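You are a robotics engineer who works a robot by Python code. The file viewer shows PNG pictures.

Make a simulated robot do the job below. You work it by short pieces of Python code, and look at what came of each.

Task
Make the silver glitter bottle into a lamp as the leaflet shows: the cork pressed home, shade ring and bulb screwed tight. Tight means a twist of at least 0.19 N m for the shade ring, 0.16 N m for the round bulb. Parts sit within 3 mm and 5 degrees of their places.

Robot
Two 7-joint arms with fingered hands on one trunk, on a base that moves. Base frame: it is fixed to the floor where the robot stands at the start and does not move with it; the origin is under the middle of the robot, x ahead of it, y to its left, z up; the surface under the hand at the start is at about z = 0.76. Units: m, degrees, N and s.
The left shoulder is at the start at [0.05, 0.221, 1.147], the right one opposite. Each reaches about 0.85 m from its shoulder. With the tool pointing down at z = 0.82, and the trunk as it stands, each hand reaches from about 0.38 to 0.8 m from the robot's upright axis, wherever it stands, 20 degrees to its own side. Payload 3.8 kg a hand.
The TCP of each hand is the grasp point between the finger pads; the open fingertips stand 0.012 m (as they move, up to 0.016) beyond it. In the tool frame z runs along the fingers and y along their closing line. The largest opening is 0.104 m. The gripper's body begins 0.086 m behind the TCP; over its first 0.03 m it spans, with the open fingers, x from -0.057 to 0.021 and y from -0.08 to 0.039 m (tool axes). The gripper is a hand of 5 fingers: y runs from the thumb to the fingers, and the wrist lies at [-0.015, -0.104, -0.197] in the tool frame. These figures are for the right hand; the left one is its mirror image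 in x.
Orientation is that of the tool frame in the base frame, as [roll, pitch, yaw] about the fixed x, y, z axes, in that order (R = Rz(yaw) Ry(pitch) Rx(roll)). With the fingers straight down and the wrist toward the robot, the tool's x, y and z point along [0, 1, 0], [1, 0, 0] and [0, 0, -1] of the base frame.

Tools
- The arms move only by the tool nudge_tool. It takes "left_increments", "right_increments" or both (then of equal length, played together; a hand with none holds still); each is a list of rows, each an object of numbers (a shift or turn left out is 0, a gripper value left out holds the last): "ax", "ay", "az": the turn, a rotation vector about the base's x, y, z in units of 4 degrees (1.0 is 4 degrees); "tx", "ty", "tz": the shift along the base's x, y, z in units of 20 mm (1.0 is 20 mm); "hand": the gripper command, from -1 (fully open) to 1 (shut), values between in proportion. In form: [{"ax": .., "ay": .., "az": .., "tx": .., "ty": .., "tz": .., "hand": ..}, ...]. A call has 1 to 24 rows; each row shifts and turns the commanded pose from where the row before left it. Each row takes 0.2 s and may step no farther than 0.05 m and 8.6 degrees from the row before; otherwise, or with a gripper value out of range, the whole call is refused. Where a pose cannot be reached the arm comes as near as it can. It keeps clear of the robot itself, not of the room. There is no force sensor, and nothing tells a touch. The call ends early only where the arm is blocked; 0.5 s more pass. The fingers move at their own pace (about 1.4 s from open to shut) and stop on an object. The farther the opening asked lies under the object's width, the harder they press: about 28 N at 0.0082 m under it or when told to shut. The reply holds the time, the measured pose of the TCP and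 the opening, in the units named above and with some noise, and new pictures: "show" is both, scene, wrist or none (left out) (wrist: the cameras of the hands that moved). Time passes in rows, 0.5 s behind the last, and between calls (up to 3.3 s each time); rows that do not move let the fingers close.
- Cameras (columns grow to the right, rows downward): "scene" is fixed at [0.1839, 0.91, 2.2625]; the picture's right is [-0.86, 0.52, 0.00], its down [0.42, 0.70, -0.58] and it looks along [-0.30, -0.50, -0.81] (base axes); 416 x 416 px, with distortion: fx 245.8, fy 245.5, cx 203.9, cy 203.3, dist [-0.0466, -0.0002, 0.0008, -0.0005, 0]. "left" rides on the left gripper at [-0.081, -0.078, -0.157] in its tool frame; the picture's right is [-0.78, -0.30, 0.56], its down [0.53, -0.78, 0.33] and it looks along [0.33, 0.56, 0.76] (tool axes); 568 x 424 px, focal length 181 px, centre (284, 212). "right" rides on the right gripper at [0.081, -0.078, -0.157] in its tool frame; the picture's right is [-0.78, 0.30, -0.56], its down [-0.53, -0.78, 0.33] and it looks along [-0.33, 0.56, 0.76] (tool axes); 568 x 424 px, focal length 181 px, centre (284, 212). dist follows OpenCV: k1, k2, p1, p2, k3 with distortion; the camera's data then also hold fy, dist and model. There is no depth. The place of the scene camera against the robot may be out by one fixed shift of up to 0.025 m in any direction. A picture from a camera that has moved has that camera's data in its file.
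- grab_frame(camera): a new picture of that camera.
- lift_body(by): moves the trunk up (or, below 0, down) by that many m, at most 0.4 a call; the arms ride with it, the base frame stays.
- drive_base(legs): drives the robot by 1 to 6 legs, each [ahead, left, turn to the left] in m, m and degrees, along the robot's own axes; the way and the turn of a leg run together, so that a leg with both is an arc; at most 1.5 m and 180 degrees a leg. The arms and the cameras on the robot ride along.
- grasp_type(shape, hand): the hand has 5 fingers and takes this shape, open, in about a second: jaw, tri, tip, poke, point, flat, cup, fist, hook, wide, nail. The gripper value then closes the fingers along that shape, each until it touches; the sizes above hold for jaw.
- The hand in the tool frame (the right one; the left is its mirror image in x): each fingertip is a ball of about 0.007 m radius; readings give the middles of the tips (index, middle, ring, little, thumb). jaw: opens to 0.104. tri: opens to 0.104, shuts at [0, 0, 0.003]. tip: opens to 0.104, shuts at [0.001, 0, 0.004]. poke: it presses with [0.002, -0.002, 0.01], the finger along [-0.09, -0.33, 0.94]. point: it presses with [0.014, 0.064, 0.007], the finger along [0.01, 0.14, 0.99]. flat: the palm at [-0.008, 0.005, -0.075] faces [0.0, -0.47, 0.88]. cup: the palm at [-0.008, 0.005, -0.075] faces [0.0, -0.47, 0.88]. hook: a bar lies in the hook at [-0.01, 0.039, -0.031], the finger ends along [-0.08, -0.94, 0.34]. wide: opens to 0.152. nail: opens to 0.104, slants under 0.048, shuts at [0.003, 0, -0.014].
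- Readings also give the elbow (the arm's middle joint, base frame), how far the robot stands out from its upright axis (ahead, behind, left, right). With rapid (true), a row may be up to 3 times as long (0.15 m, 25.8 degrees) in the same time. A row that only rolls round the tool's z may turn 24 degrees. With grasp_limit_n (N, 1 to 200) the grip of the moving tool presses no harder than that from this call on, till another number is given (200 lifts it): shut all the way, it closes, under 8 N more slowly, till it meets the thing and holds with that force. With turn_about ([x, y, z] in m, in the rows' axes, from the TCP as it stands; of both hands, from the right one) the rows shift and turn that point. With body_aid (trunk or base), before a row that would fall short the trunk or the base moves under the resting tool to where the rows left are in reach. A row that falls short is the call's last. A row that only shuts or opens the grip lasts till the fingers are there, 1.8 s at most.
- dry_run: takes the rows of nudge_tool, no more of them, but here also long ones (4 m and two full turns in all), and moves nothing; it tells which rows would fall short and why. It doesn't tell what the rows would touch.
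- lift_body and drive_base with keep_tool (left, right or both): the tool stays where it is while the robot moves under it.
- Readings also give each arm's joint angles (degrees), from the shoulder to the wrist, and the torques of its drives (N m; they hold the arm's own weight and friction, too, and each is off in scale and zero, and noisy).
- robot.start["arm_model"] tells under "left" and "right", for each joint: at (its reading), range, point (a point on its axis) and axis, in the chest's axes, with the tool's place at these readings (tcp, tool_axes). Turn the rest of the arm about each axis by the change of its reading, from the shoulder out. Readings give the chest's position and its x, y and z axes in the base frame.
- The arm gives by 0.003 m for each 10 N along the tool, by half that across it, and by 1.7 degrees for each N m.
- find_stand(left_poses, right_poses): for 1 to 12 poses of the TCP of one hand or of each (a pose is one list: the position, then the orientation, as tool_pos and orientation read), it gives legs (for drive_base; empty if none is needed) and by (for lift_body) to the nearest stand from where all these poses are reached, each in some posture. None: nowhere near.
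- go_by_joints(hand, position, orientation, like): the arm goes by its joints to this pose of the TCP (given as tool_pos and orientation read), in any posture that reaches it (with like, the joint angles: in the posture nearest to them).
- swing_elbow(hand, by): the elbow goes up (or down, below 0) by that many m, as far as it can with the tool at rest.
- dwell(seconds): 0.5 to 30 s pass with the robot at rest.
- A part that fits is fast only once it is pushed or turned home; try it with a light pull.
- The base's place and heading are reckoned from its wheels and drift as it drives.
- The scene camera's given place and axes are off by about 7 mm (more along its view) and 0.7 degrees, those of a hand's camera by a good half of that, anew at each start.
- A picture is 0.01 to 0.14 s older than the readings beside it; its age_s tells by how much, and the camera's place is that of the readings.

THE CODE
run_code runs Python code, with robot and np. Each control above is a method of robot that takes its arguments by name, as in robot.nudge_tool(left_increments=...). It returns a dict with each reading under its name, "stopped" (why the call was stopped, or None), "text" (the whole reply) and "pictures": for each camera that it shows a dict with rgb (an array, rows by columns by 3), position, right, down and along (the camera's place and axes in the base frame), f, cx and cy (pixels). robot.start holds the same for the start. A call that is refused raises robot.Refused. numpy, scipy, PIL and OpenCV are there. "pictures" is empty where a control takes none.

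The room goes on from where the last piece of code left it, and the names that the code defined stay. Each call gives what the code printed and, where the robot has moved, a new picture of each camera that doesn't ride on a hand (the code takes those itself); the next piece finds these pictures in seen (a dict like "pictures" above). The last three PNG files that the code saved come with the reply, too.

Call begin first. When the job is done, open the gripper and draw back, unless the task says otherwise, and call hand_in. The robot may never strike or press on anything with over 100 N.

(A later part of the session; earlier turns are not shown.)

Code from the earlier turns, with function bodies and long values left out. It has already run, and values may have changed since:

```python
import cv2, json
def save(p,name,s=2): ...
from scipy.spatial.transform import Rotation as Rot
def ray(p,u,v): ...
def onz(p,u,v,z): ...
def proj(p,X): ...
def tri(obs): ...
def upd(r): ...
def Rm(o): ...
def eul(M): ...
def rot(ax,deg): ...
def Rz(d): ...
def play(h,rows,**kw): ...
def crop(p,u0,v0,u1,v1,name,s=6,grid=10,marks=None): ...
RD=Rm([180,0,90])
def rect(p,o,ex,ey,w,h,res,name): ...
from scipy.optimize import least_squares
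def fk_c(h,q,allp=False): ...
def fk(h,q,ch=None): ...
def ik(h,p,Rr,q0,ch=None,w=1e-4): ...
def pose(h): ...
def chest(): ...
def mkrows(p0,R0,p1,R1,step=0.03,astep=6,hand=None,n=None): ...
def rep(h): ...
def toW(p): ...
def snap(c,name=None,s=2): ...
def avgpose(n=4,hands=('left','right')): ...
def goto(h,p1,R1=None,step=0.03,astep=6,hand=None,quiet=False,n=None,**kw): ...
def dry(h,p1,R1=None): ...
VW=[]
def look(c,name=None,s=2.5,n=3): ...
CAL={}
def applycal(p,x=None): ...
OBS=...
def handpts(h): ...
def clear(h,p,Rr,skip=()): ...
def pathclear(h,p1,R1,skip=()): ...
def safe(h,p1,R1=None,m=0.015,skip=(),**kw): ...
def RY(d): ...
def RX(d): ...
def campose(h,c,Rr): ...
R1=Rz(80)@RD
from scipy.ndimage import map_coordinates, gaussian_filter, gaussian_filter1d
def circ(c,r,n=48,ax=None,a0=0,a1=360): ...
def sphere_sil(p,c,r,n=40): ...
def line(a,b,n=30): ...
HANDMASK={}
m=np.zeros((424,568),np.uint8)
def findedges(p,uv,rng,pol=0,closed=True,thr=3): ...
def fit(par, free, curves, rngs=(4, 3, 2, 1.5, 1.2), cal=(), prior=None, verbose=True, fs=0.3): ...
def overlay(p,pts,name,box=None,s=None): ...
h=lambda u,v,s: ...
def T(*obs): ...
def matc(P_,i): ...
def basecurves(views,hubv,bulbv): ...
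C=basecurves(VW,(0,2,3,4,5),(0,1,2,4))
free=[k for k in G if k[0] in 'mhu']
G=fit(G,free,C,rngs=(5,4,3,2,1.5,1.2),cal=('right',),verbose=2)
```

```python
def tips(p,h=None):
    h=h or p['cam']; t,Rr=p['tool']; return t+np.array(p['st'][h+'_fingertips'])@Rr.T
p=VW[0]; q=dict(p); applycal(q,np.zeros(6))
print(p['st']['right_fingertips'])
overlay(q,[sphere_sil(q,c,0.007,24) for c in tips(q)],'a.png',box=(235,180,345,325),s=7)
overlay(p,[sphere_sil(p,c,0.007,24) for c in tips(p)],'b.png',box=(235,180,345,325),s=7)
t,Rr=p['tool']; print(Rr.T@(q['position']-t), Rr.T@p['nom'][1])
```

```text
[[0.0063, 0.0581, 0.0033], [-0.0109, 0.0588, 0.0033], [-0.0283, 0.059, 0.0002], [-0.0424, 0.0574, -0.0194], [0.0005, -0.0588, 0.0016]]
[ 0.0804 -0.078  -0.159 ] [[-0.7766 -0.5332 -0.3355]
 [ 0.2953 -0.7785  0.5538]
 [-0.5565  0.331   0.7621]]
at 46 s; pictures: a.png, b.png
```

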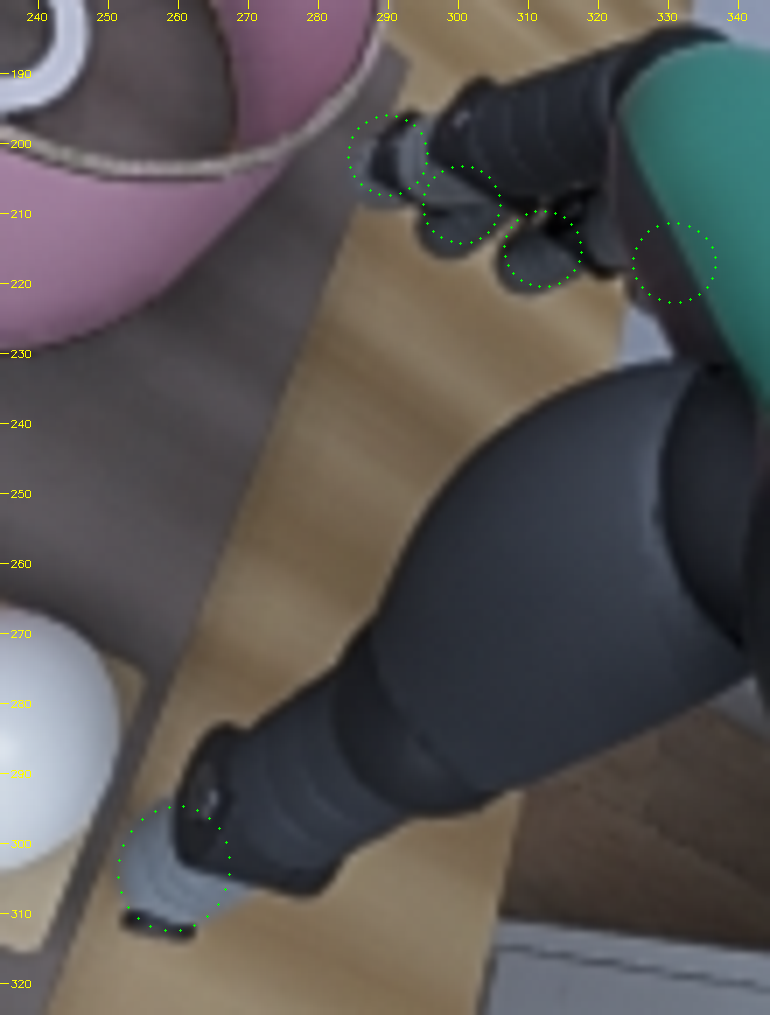

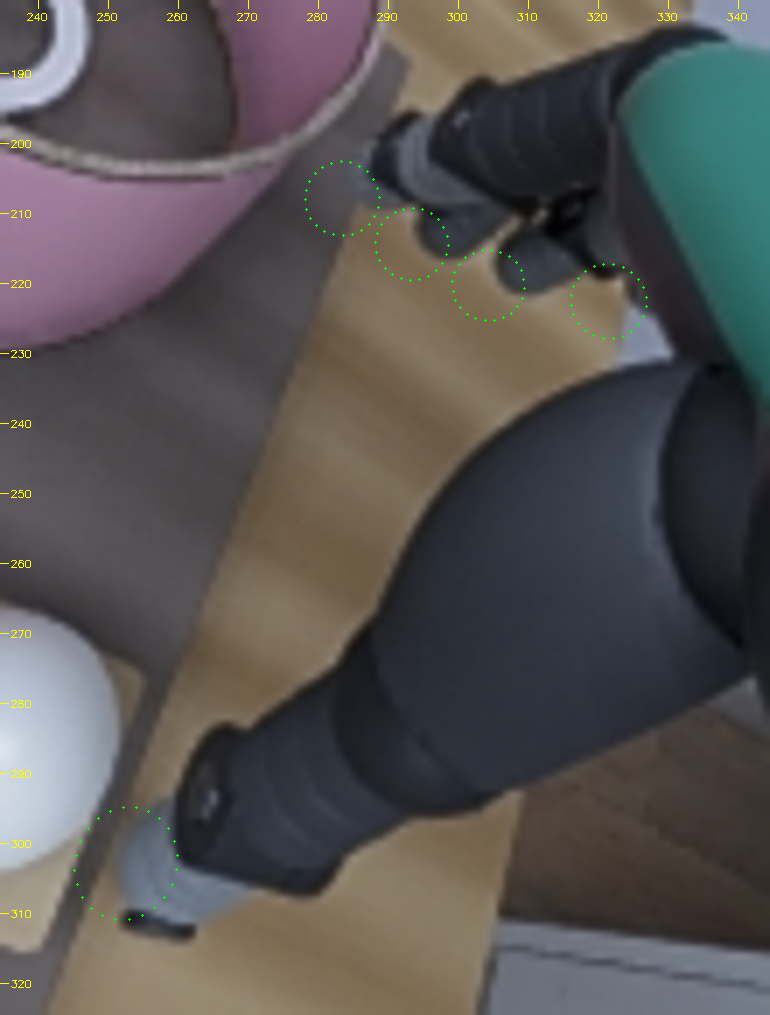

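```python
TIPOBS={'right':[((0.0063,0.0581,0.0033),(289.6,203.3)),((-0.0109,0.0588,0.0033),(299.2,210.9)),((-0.0283,0.059,0.0002),(310.6,216.3)),((0.0005,-0.0588,0.0016),(259.6,303.2))],'left':[]}
def applycal(p,x=None):
    x=CAL[p['cam']] if x is None else x
    c,M=p['nom']; M2=M@Rot.from_rotvec(x[3:6]).as_matrix(); c2=c+M@x[:3]
    if 'dv' in p:
        d=p['dv']; Rd=Rot.from_rotvec(d[3:]).as_matrix(); t=p['tool'][0]; c2=t+Rd@(c2-t)+d[:3]; M2=Rd@M2
    p['position']=c2; p['right'],p['down'],p['along']=M2.T
    p['f']=180.8*(1+x[6]) if len(x)>6 else 180.8
    return p
def fit(par,free,curves,rngs=(4,3,2,1.5,1.2),cal=(),prior=None,verbose=True,fs=0.3,dv=None,sf=1e-4):
    par=dict(par); views=list({id(c[1]):c[1] for c in curves}.values()); nf=len(free); nc=7*len(cal)
    dviews=[p for p in views if dv and (len(dv)<3 or p['id'] in dv[2])]
    def setx(x):
        for k,v in zip(free,x): par[k]=v
        for j,h in enumerate(cal): CAL[h]=np.array(x[nf+7*j:nf+7*j+7])
        for j,p in enumerate(dviews): p['dv']=np.array(x[nf+nc+6*j:nf+nc+6*j+6])
        if cal or dv:
            for p in views:
                if p['cam'] in CAL: applycal(p)
    x=np.concatenate([[par[k] for k in free],*[CAL.get(h,np.zeros(7)) for h in cal],*[p.get('dv',np.zeros(6)) for p in dviews]])
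    for rg in rngs:
        setx(x); E=[]
        for nm,p,fn,pol,cl in curves:
            X=fn(par,p); e,nr,ok=findedges(p,proj(p,X),rg,pol,cl)
            ok&=((X-p['position'])@p['along']>0.03); E.append((e,nr,ok))
        f_=max(fs,rg/5)
        def res(x,split=False):
            setx(x); out=[]
            for (nm,p,fn,pol,cl),(e,nr,ok) in zip(curves,E):
                out.append(np.sum((proj(p,fn(par,p))-e)*nr,1)[ok])
            if split: return out
            r=np.concatenate(out); out=[np.sign(r)*f_*np.sqrt(np.log1p((r/f_)**2))]
            for h in cal:
                out.append(CAL[h]/np.array([.003]*3+[.005]*3+[sf])*0.5)
                p=[v for v in views if v['cam']==h][0]; q=dict(p); q.pop('dv',None); applycal(q); t,Rr=p['tool']
                for X,uv in TIPOBS[h]: out.append((proj(q,t+Rr@np.array(X))[0]-uv)*1.0)
            for p in dviews: out.append(p['dv']/np.array([dv[0]]*3+[np.radians(dv[1])]*3)*0.5)
            if prior: out.append(np.array([(par[k]-v)/s*0.5 for k,(v,s) in prior.items()]))
            return np.concatenate(out)
        s=least_squares(res,x,x_scale=1e-3,max_nfev=8); x=s.x
    out=res(x,True)
    if verbose:
        if verbose>1:
            print(' | '.join('%s/%s n%d %.2f %+.2f'%(c[0],c[1].get('id'),len(o),np.median(abs(o)) if len(o) else 0,np.median(o) if len(o) else 0) for c,o in zip(curves,out)))
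        print('all med',np.median(abs(np.concatenate(out))).round(3),{k:round(float(par[k]),4) for k in free},{h:CAL[h] for h in cal})
        for p in dviews: print('dv',p['id'],(p['dv'][:3]*1000).round(1),np.degrees(p['dv'][3:]).round(2))
    return par
G0=dict(G); G0.update(mz=.766,hz=.786,uz=.829,m0x=.433,m0y=-.434)
CAL['right']=np.zeros(7)
G=fit(G0,free,C,rngs=(6,4,3,2,1.5,1.2),cal=('right',),verbose=2,dv=(0.0007,0.1),sf=0.01)
```

```text
mat0/0 n19 0.10 -0.04 | mat1/0 n11 0.31 +0.26 | mat2/0 n23 0.14 +0.04 | mat3/0 n23 0.15 -0.08 | hubi/0 n30 0.09 +0.07 | hubo/0 n29 0.10 -0.01 | bulb/0 n39 0.24 +0.12 | mat1/1 n14 0.10 +0.01 | mat2/1 n14 0.08 -0.00 | mat3/1 n30 0.24 -0.01 | bulb/1 n37 0.14 -0.06 | mat0/2 n30 0.17 +0.02 | mat1/2 n25 0.05 +0.02 | mat2/2 n14 0.13 +0.12 | mat3/2 n23 0.09 +0.08 | hubi/2 n30 0.10 +0.03 | hubo/2 n30 0.09 -0.09 | bulb/2 n40 0.16 -0.06 | mat0/3 n0 0.00 +0.00 | mat1/3 n9 0.14 +0.07 | mat2/3 n21 0.15 +0.02 | mat3/3 n8 0.13 -0.09 | hubi/3 n30 0.11 -0.09 | hubo/3 n30 0.06 +0.05 | mat0/4 n29 0.28 +0.06 | mat1/4 n30 0.09 -0.05 | mat2/4 n23 0.13 -0.07 | mat3/4 n13 0.21 -0.21 | hubi/4 n23 0.11 +0.10 | hubo/4 n21 0.08 -0.08 | bulb/4 n32 0.31 +0.19 | mat0/5 n26 0.25 +0.07 | mat1/5 n26 0.11 -0.06 | mat2/5 n16 0.24 +0.11 | mat3/5 n0 0.00 +0.00 | hubi/5 n30 0.08 +0.03 | hubo/5 n30 0.11 -0.00
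all med 0.131 {'m0x': 0.4302, 'm0y': -0.4329, 'm1x': 0.4313, 'm1y': 0.004, 'm2x': 0.7501, 'm2y': 0.0029, 'm3x': 0.7476, 'm3y': -0.4342, 'mz': 0.7697, 'hx': 0.6452, 'hy': -0.3022, 'hz': 0.7914, 'hri': 0.0199, 'hro': 0.0292, 'ux': 0.4805, 'uy': -0.3777, 'uz': 0.8294, 'ur': 0.0231} {'right': array([ 0.0011, -0.002 , -0.0051,  0.0005, -0.0021, -0.0037, -0.0049])}
dv 0 [0.6 0.5 0.4] [ 0.12 -0.07  0.04]
dv 1 [-1.1  1.  -1.6] [-0.02 -0.    0.  ]
dv 2 [ 0.4 -0.1  0.7] [ 0.03 -0.02 -0.02]
dv 3 [ 0.3 -0.2  0.8] [ 0.09 -0.02 -0.02]
dv 4 [-0.8 -1.2 -0.1] [-0.13  0.15  0.01]
dv 5 [ 0.4  0.  -0.2] [-0.03 -0.05  0.05]
at 46 s; pictures: none, as the robot has not moved
```

```python
crop(VW[1],120,135,265,290,'a.png',s=7)
crop(VW[2],128,170,200,235,'b.png',s=12)
crop(VW[3],70,172,152,237,'c.png',s=12)
```

```text
at 46 s; pictures: a.png, b.png, c.png
```

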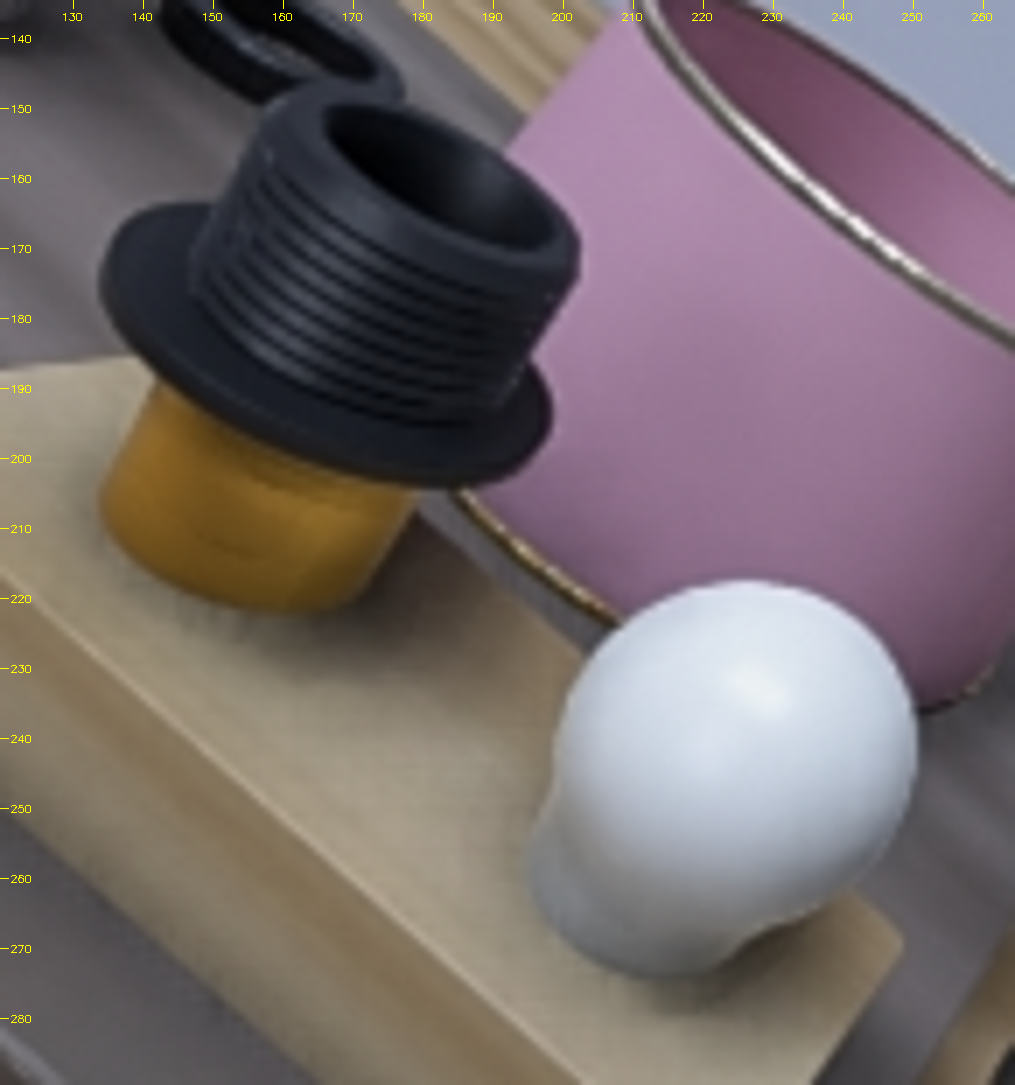

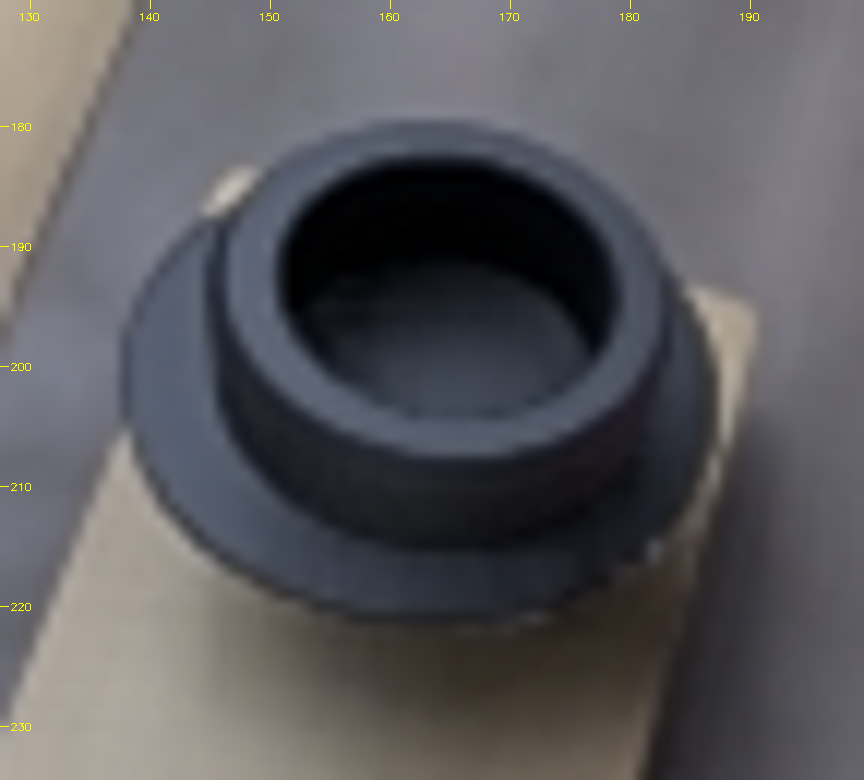

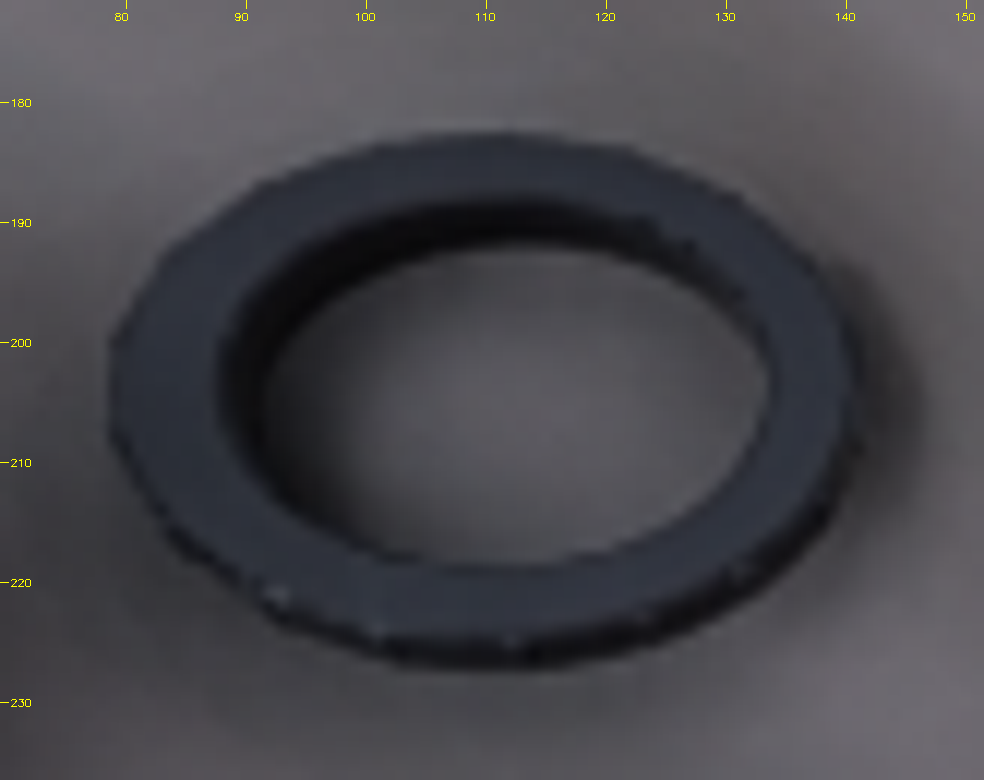

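```python
OBS['bottle']=(0.563,-0.106,0.04,0.998)
safe('right',[0.50,-0.33,1.06],RD)
def Rside(phi,pitch,h='left'):
    a=np.array([np.cos(np.radians(phi))*np.cos(np.radians(pitch)),np.sin(np.radians(phi))*np.cos(np.radians(pitch)),-np.sin(np.radians(pitch))])
    y=np.array([-np.sin(np.radians(phi)),np.cos(np.radians(phi)),0])*(1 if h=='left' else -1)
    return np.stack([np.cross(y,a),y,a],1)
RL=Rside(-65,10); print(RL)
safe('left',[0.47,0.12,1.05],RL)
safe('left',[0.50,0.02,0.90],RL)
v6=look('left','a.png',2.5)
```

```text
clear ('bottle', np.float64(0.048))
right W pos [ 0.5022 -0.3284  1.0633] ori [180.   -0.3  90.1] w 0.1037 q [41.0, 71.3, -30.2, 112.8, 60.5, -72.8, 33.0] elb [ 0.114 -0.49   1.182] t 48.9
[[-0.0734  0.9063  0.4162]
 [ 0.1574  0.4226 -0.8925]
 [-0.9848  0.     -0.1736]]
clear ('shelf', np.float64(0.167))
left W pos [0.4686 0.1217 1.0521] ori [178.6  79.9 113.7] w 0.1038 q [-11.4, 28.7, -4.7, 128.3, 41.1, -26.5, 70.9] elb [-0.015  0.356  0.994] t 52.3
clear ('table', np.float64(0.088))
left W pos [0.4987 0.019  0.9021] ori [178.2  79.7 113.1] w 0.1038 q [-2.4, 15.6, -24.4, 98.6, 34.2, -5.7, 61.1] elb [0.022 0.288 0.962] t 54.1
view 6 left tool [0.4989 0.0198 0.9024] [178.6   79.6  113.53]
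at 56 s; pictures: scene, a.png
```

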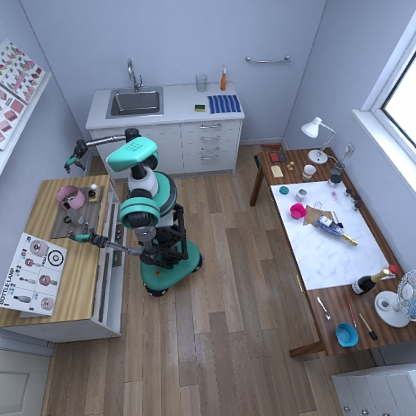

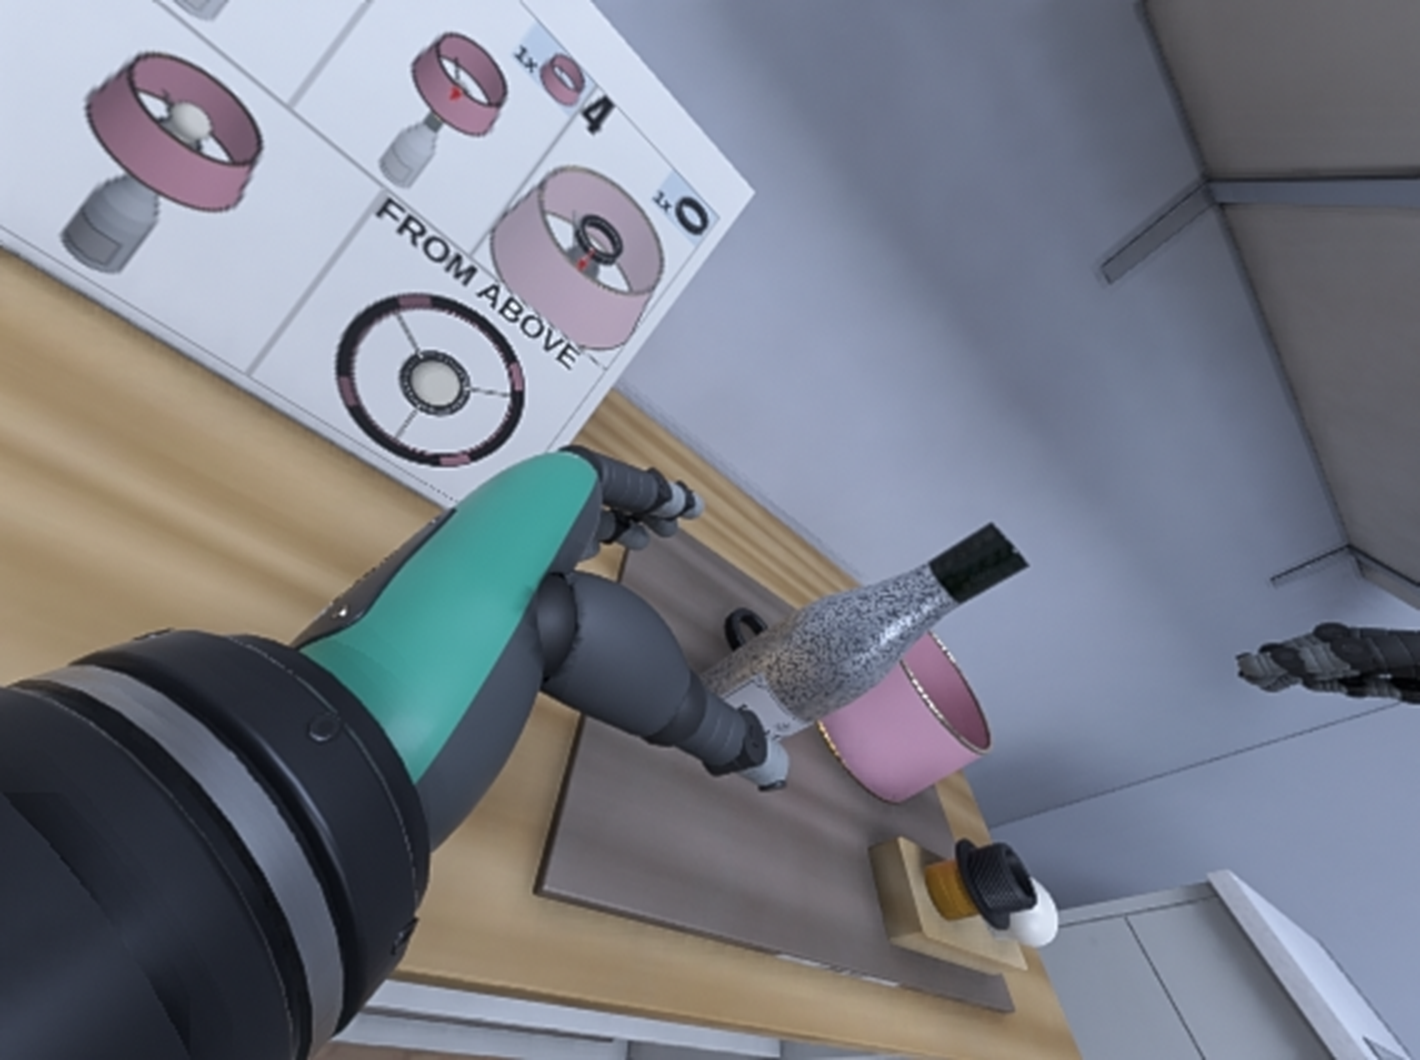

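```python
def arc(p,c,r,side,half=70,n=16):
    d=p['position']-np.array(c); a=np.degrees(np.arctan2(d[1],d[0]))+(0 if side=='near' else 180)
    return circ(c,r,n,a0=a-half,a1=a+half*(n+1)/(n-1))
def sil(p,c0,r0,c1,r1,side,n=10):
    c0=np.array(c0,float);c1=np.array(c1,float); ax=c1-c0; H=np.linalg.norm(ax); ax/=H
    d=p['position']-c0; hz=d@ax; e1=d-hz*ax; D=np.linalg.norm(e1); e1/=D; e2=np.cross(ax,e1)
    k=(r1-r0)/H; ca=np.clip((r0+k*hz)/D,-1,1); sa=side*np.sqrt(1-ca*ca); u=ca*e1+sa*e2
    return line(c0+r0*u,c1+r1*u,n)
G.update(sx=.4835,sy=-.302,sz=.856,sri=.0145,sro=.0195,sfz=.832,sfr=.028,sbz=.80,sbr=.018,
  rx=.6497,ry=-.135,rz=.779,rri=.02,rro=.028,tx=.6455,ty=-.3025,tz=.853,tr=.073,tbr=.085,bx=.563,by=-.106,bz=.996,bri=.0095,bro=.015,bbr=.037)
def cS(P_,z): return [P_['sx'],P_['sy'],P_[z]]
def cB(P_,z): return [P_['bx'],P_['by'],z]
C2=[]
for i in (0,1,2,4,5):
    p=VW[i]
    C2.append(('sin',p,lambda P_,p:circ(cS(P_,'sz'),P_['sri'],24),1,True))
for i in (0,1,2,5):
    p=VW[i]
    C2.append(('sfl',p,lambda P_,p:arc(p,cS(P_,'sfz'),P_['sfr'],'near',90),0,False))
for i in (1,6):
    for s_ in (1,-1):
        C2.append(('ssl',VW[i],lambda P_,p,s_=s_:sil(p,np.array(cS(P_,'sz'))-[0,0,.014],P_['sro'],np.array(cS(P_,'sz'))-[0,0,.002],P_['sro'],s_,6),0,False))
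    C2.append(('sb',VW[i],lambda P_,p:arc(p,cS(P_,'sbz'),P_['sbr'],'near',75),0,False))
for i in (0,2,3,5):
    p=VW[i]
    C2.append(('rfar',p,lambda P_,p:arc(p,[P_['rx'],P_['ry'],P_['rz']],P_['rro'],'far',80),0,False))
    C2.append(('rnear',p,lambda P_,p:arc(p,[P_['rx'],P_['ry'],P_['mz']],P_['rro'],'near',80),0,False))
    C2.append(('rin',p,lambda P_,p:arc(p,[P_['rx'],P_['ry'],P_['rz']],P_['rri'],'near',70),0,False))
    C2.append(('rin2',p,lambda P_,p:arc(p,[P_['rx'],P_['ry'],P_['mz']],P_['rri'],'far',60),0,False))
for i in (0,1,2,3,5,6):
    C2.append(('tfar',VW[i],lambda P_,p:arc(p,[P_['tx'],P_['ty'],P_['tz']],P_['tr'],'far',80,24),0,False))
for i in (0,2,3,4,5):
    C2.append(('tnear',VW[i],lambda P_,p:arc(p,[P_['tx'],P_['ty'],P_['mz']],P_['tbr'],'near',50,16),0,False))
for i in (2,5,6):
    for s_ in (1,-1):
        C2.append(('neck',VW[i],lambda P_,p,s_=s_:sil(p,cB(P_,P_['bz']-.03),P_['bro'],cB(P_,P_['bz']-.003),P_['bro'],s_,8),0,False))
for i in (0,1,2,4,5):
    C2.append(('bbase',VW[i],lambda P_,p:arc(p,cB(P_,P_['mz']+.004),P_['bbr'],'near',70),0,False))
for i in (4,5):
    C2.append(('bfar',VW[i],lambda P_,p:arc(p,cB(P_,P_['bz']),P_['bro'],'far',90 if p['id']==5 else 170),0,False))
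for s_ in (1,-1):
  for i in (0,1,2):
    C2.append(('body',VW[i],lambda P_,p,s_=s_:sil(p,cB(P_,.79),P_['bbr'],cB(P_,.85),P_['bbr'],s_,10),0,False))
CAL['left']=np.zeros(7)
TIPOBS['left']=[]
CL=basecurves([VW[6]],(),())
f2=[k for k in G if k[0] in 'srtb']
G=fit(G,f2,[c for c in C2 if c[1]['id']!=6],rngs=(5,4,3,2,1.5),verbose=2)
def allpts(p,names=None): return [c[2](G,p) for c in C+C2+CL if c[1] is p and (names is None or c[0] in names)]
overlay(VW[1],allpts(VW[1]),'a.png',box=(40,0,300,300),s=4)
overlay(VW[6],allpts(VW[6]),'b.png',box=(200,180,460,420),s=4)
overlay(VW[2],allpts(VW[2]),'c.png',box=(100,10,330,300),s=4)
```

```text
sin/0 n24 0.10 +0.04 | sin/1 n22 0.43 -0.09 | sin/2 n24 0.13 -0.04 | sin/4 n22 0.17 -0.14 | sin/5 n15 0.84 +0.10 | sfl/0 n16 0.16 -0.01 | sfl/1 n16 0.16 -0.10 | sfl/2 n14 0.54 -0.33 | sfl/5 n16 0.60 +0.60 | ssl/1 n6 0.25 +0.25 | ssl/1 n6 0.42 +0.42 | sb/1 n16 0.06 -0.01 | rfar/0 n16 0.22 +0.06 | rnear/0 n16 0.42 -0.42 | rin/0 n15 0.26 -0.13 | rin2/0 n16 0.34 +0.33 | rfar/2 n16 0.07 -0.05 | rnear/2 n16 0.34 -0.31 | rin/2 n15 0.06 +0.02 | rin2/2 n16 0.28 +0.28 | rfar/3 n16 0.18 +0.01 | rnear/3 n15 0.14 +0.12 | rin/3 n16 0.23 -0.09 | rin2/3 n16 0.06 -0.00 | rfar/5 n16 0.22 -0.18 | rnear/5 n16 0.22 +0.22 | rin/5 n15 0.14 +0.08 | rin2/5 n16 0.23 -0.23 | tfar/0 n12 0.89 +0.20 | tfar/1 n12 1.09 +0.05 | tfar/2 n6 0.64 -0.45 | tfar/3 n6 0.17 +0.17 | tfar/5 n6 0.53 -0.34 | tnear/0 n16 0.40 -0.35 | tnear/2 n15 0.26 +0.19 | tnear/3 n9 1.64 +1.64 | tnear/4 n15 0.26 -0.14 | tnear/5 n16 0.18 +0.04 | neck/2 n8 0.15 +0.14 | neck/2 n8 0.03 -0.03 | neck/5 n8 0.24 -0.24 | neck/5 n8 0.21 +0.05 | bbase/0 n14 0.81 -0.62 | bbase/1 n12 1.20 -1.20 | bbase/2 n10 0.75 -0.34 | bbase/4 n14 0.54 +0.47 | bbase/5 n14 0.48 -0.48 | bfar/4 n16 0.50 +0.17 | bfar/5 n16 0.27 -0.15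 | body/0 n10 1.08 +1.08 | body/1 n10 1.11 +1.06 | body/2 n10 0.20 -0.13 | body/0 n7 0.71 -0.71 | body/1 n10 0.19 +0.19 | body/2 n9 0.79 -0.73
all med 0.267 {'rx': 0.649, 'ry': -0.1342, 'rz': 0.7824, 'rri': 0.0204, 'rro': 0.0278, 'sx': 0.481, 'sy': -0.3024, 'sz': 0.8648, 'sri': 0.014, 'sro': 0.0189, 'sfz': 0.8355, 'sfr': 0.0268, 'sbz': 0.8019, 'sbr': 0.0163, 'tx': 0.644, 'ty': -0.3022, 'tz': 0.8266, 'tr': 0.1162, 'tbr': 0.0872, 'bx': 0.5607, 'by': -0.1062, 'bz': 1.0003, 'bri': 40005163.9312, 'bro': 0.0142, 'bbr': 0.0331} {}
at 56 s; pictures: a.png, b.png, c.png
```

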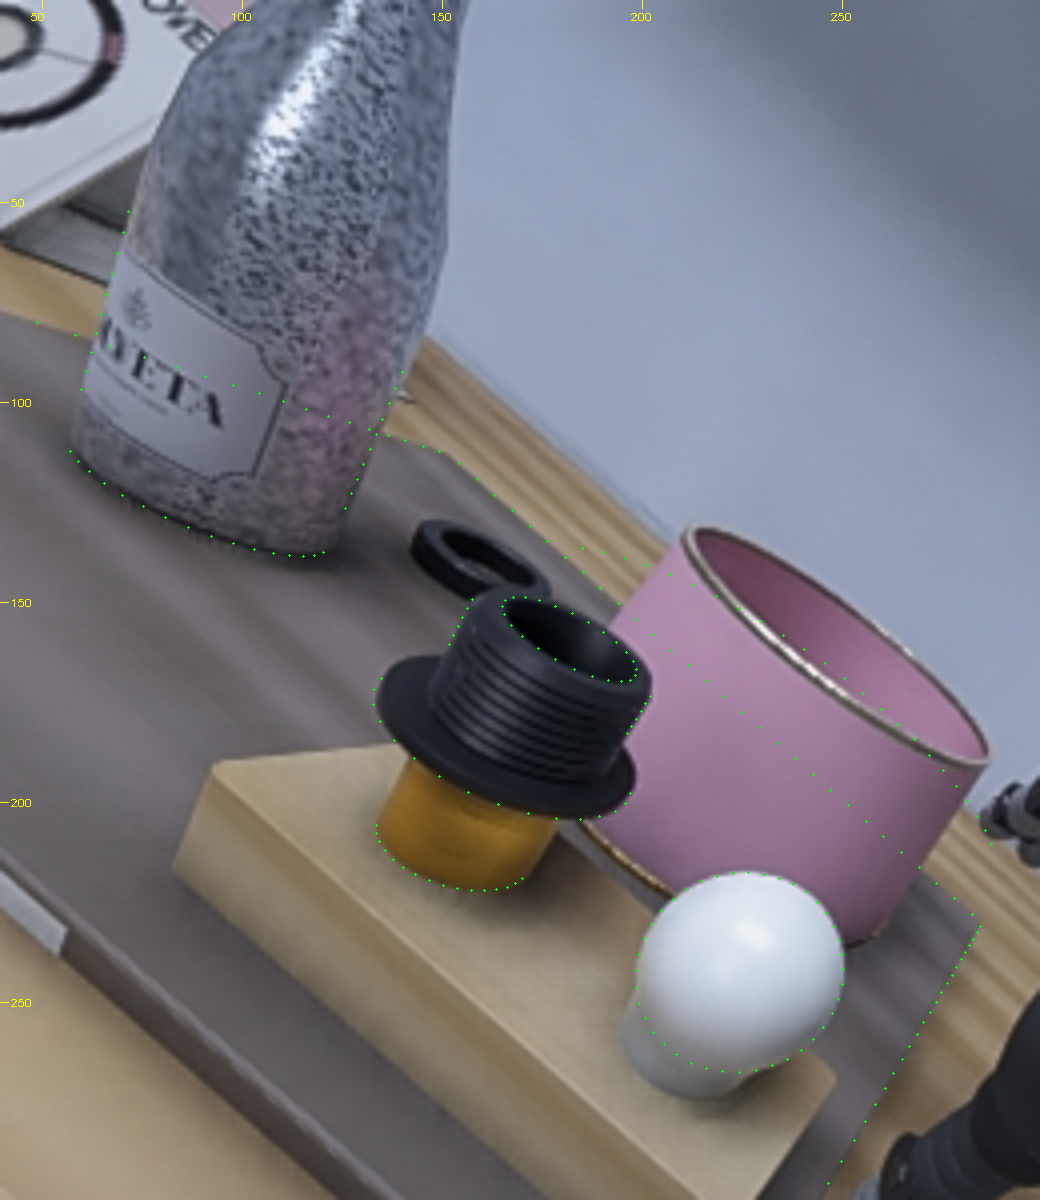

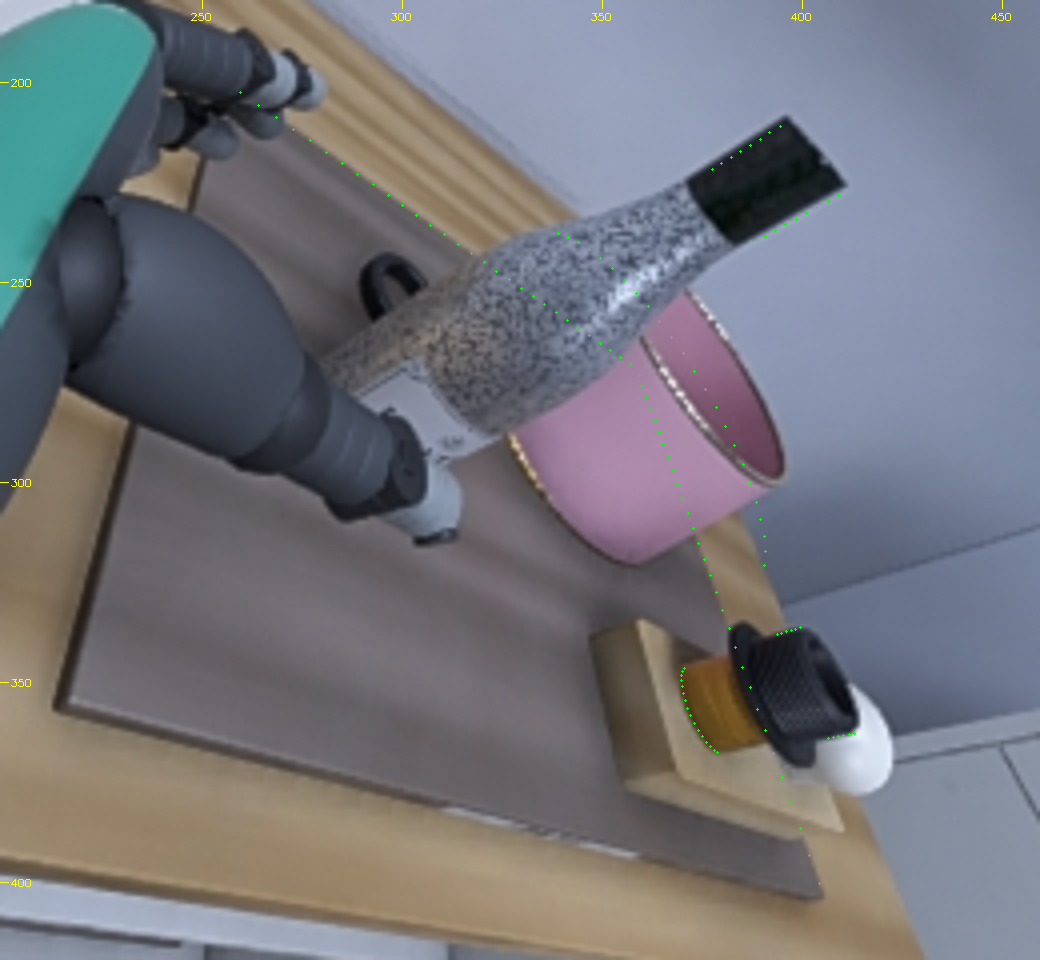

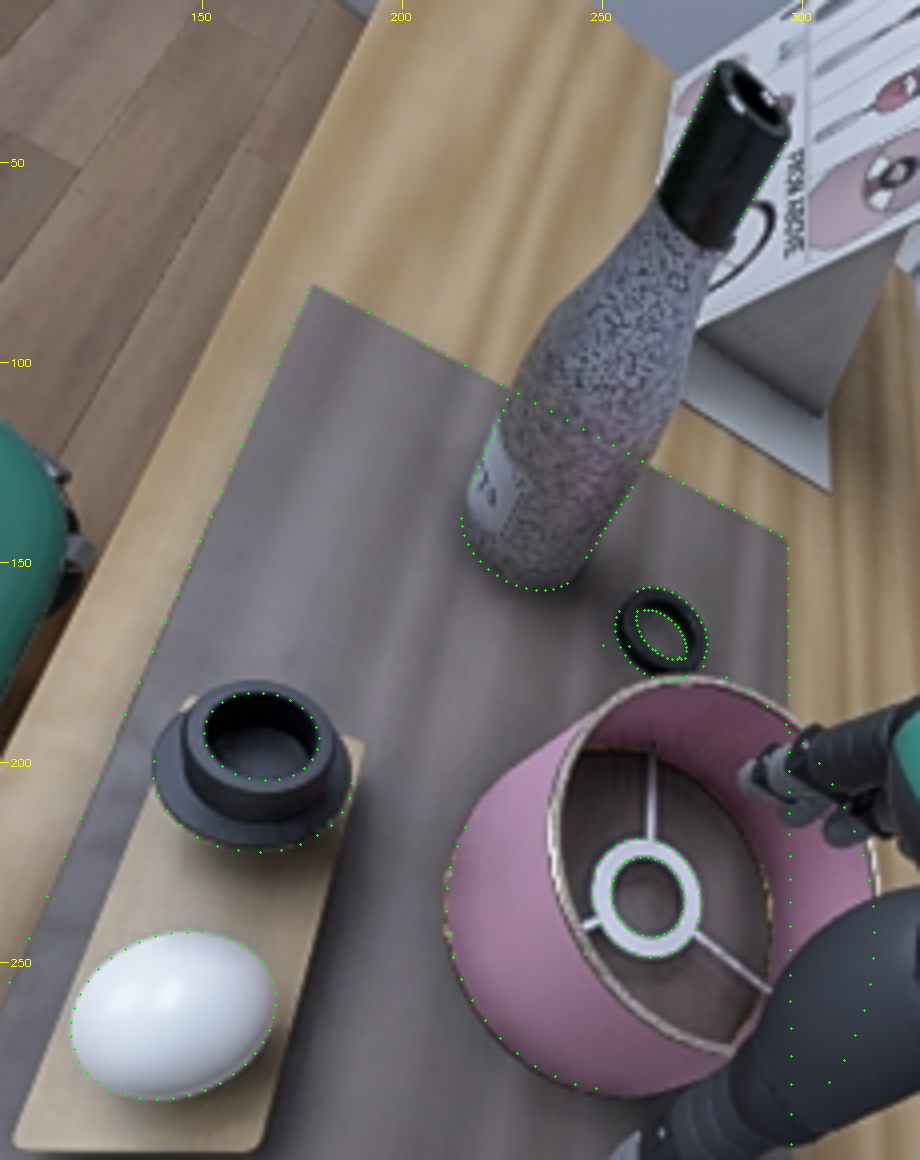

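```python
def ptfit(obs,x0):
    def f(x):
        out=[]
        for p,u,v in obs:
            uv=proj(p,circ(x[:3],x[3],720)); out.append(np.min(np.linalg.norm(uv-[u,v],axis=1)))
        return out
    s=least_squares(f,x0,x_scale=1e-3,diff_step=1e-4); print(s.x,np.round(s.fun,2)); return s.x
o=[(VW[1],40+u/4-.5,v/4-.5) for u,v in [(686,540),(720,606),(830,685),(930,748),(987,752),(900,645),(760,548)]]+[(VW[2],100+u/4-.5,10+v/4-.5) for u,v in [(685,680),(580,735),(553,840),(600,960),(700,1042),(790,716)]]+[(VW[3],*h(u,v,2)) for u,v in [(460,429),(311,600),(440,751),(340,497)]]
x=ptfit(o,[.6455,-.3025,.862,.074])
G.update(tx=x[0],ty=x[1],tz=x[2],tr=x[3]+.002,bri=.0095)
q=VW[6]; applycal(q)
overlay(q,[sphere_sil(q,c,0.007,24) for c in tips(q)],'a.png',box=(225,180,335,325),s=7)
print(q['st']['left_fingertips'])
```

```text
[ 0.6456 -0.3025  0.8688  0.0762] [0.46 2.56 0.64 0.55 0.41 0.55 0.4  0.39 0.79 0.66 0.94 0.24 0.88 0.1
 2.34 0.82 0.94]
[[-0.0068, 0.0573, 0.0028], [0.0108, 0.0589, 0.0039], [0.0279, 0.0604, 0.0], [0.0425, 0.0566, -0.019], [0.0, -0.0584, 0.0019]]
at 56 s; pictures: a.png
```

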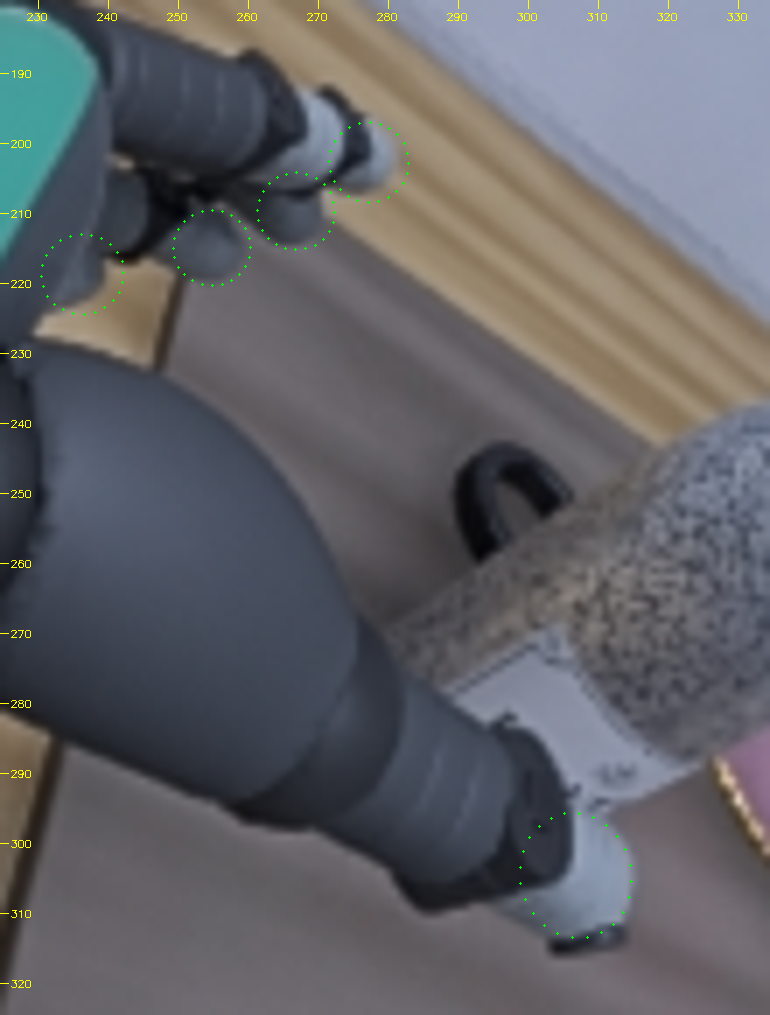

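```python
TIPOBS['left']=[((-0.0068,0.0573,0.0028),(275.8,202.0)),((0.0108,0.0589,0.0039),(265.6,209.6)),((0.0279,0.0604,0.0),(253.8,214.8)),((0.0,-0.0584,0.0019),(307.0,304.6))]
safe('right',[0.45,-0.45,1.08],RD)
safe('left',[0.49,0.02,1.06],RL)
safe('left',[0.56,-0.06,1.07],Rz(-50)@RD); v7=look('left','a.png',2)
safe('left',[0.50,0.03,1.05],Rside(-30,35))
safe('left',[0.53,0.02,0.90],Rside(-30,35)); v8=look('left','b.png',2)
RR=Rside(50,15,'right')
safe('right',[0.46,-0.29,0.96],RR); v9=look('right','c.png',2)
```

```text
clear ('bottle', np.float64(0.178))
right W pos [ 0.4519 -0.4485  1.0824] ori [-179.8   -0.2   90.2] w 0.1037 q [34.4, 102.7, -34.1, 109.8, 89.8, -48.9, 16.6] elb [ 0.021 -0.509  1.308] t 57.1
clear ('table', np.float64(0.088))
left W pos [0.4907 0.0202 1.0627] ori [179.   79.6 114.1] w 0.1038 q [-1.2, 12.3, -18.2, 124.7, 17.1, -34.8, 78.6] elb [0.032 0.272 0.962] t 58.8
clear ('bottle', np.float64(0.058))
left W pos [ 0.5606 -0.0617  1.0714] ori [-179.8    0.    40.1] w 0.1038 q [72.0, 12.8, -56.9, 78.1, 60.2, -74.6, 3.7] elb [0.298 0.263 1.163] t 62.9
view 7 left tool [ 0.5606 -0.0615  1.0713] [-179.9    0.    40.1]
clear ('bottle', np.float64(0.058))
left W pos [0.4979 0.0294 1.0528] ori [179.9  54.9 149.9] w 0.1038 q [26.8, 15.0, -49.2, 121.9, -26.7, -94.2, 122.1] elb [0.156 0.276 1.   ] t 68.8
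clear ('bottle', np.float64(0.046))
left W pos [0.5306 0.018  0.9031] ori [179.8  54.8 149.7] w 0.1038 q [21.4, 14.8, -53.7, 99.4, -34.5, -74.1, 138.6] elb [0.13  0.273 0.984] t 71.0
view 8 left tool [0.5306 0.018  0.903 ] [179.8  54.8 149.7]
clear ('socket', np.float64(0.061))
right W pos [ 0.4617 -0.2902  0.9623] ori [179.6 -75.3  50.6] w 0.1037 q [-0.3, 86.4, -43.1, 117.3, 110.6, 35.5, 42.8] elb [ 0.046 -0.51   1.211] t 76.3
view 9 right tool [ 0.4617 -0.2901  0.9623] [179.73 -75.3   50.47]
at 78 s; pictures: scene, a.png, b.png, c.png
```

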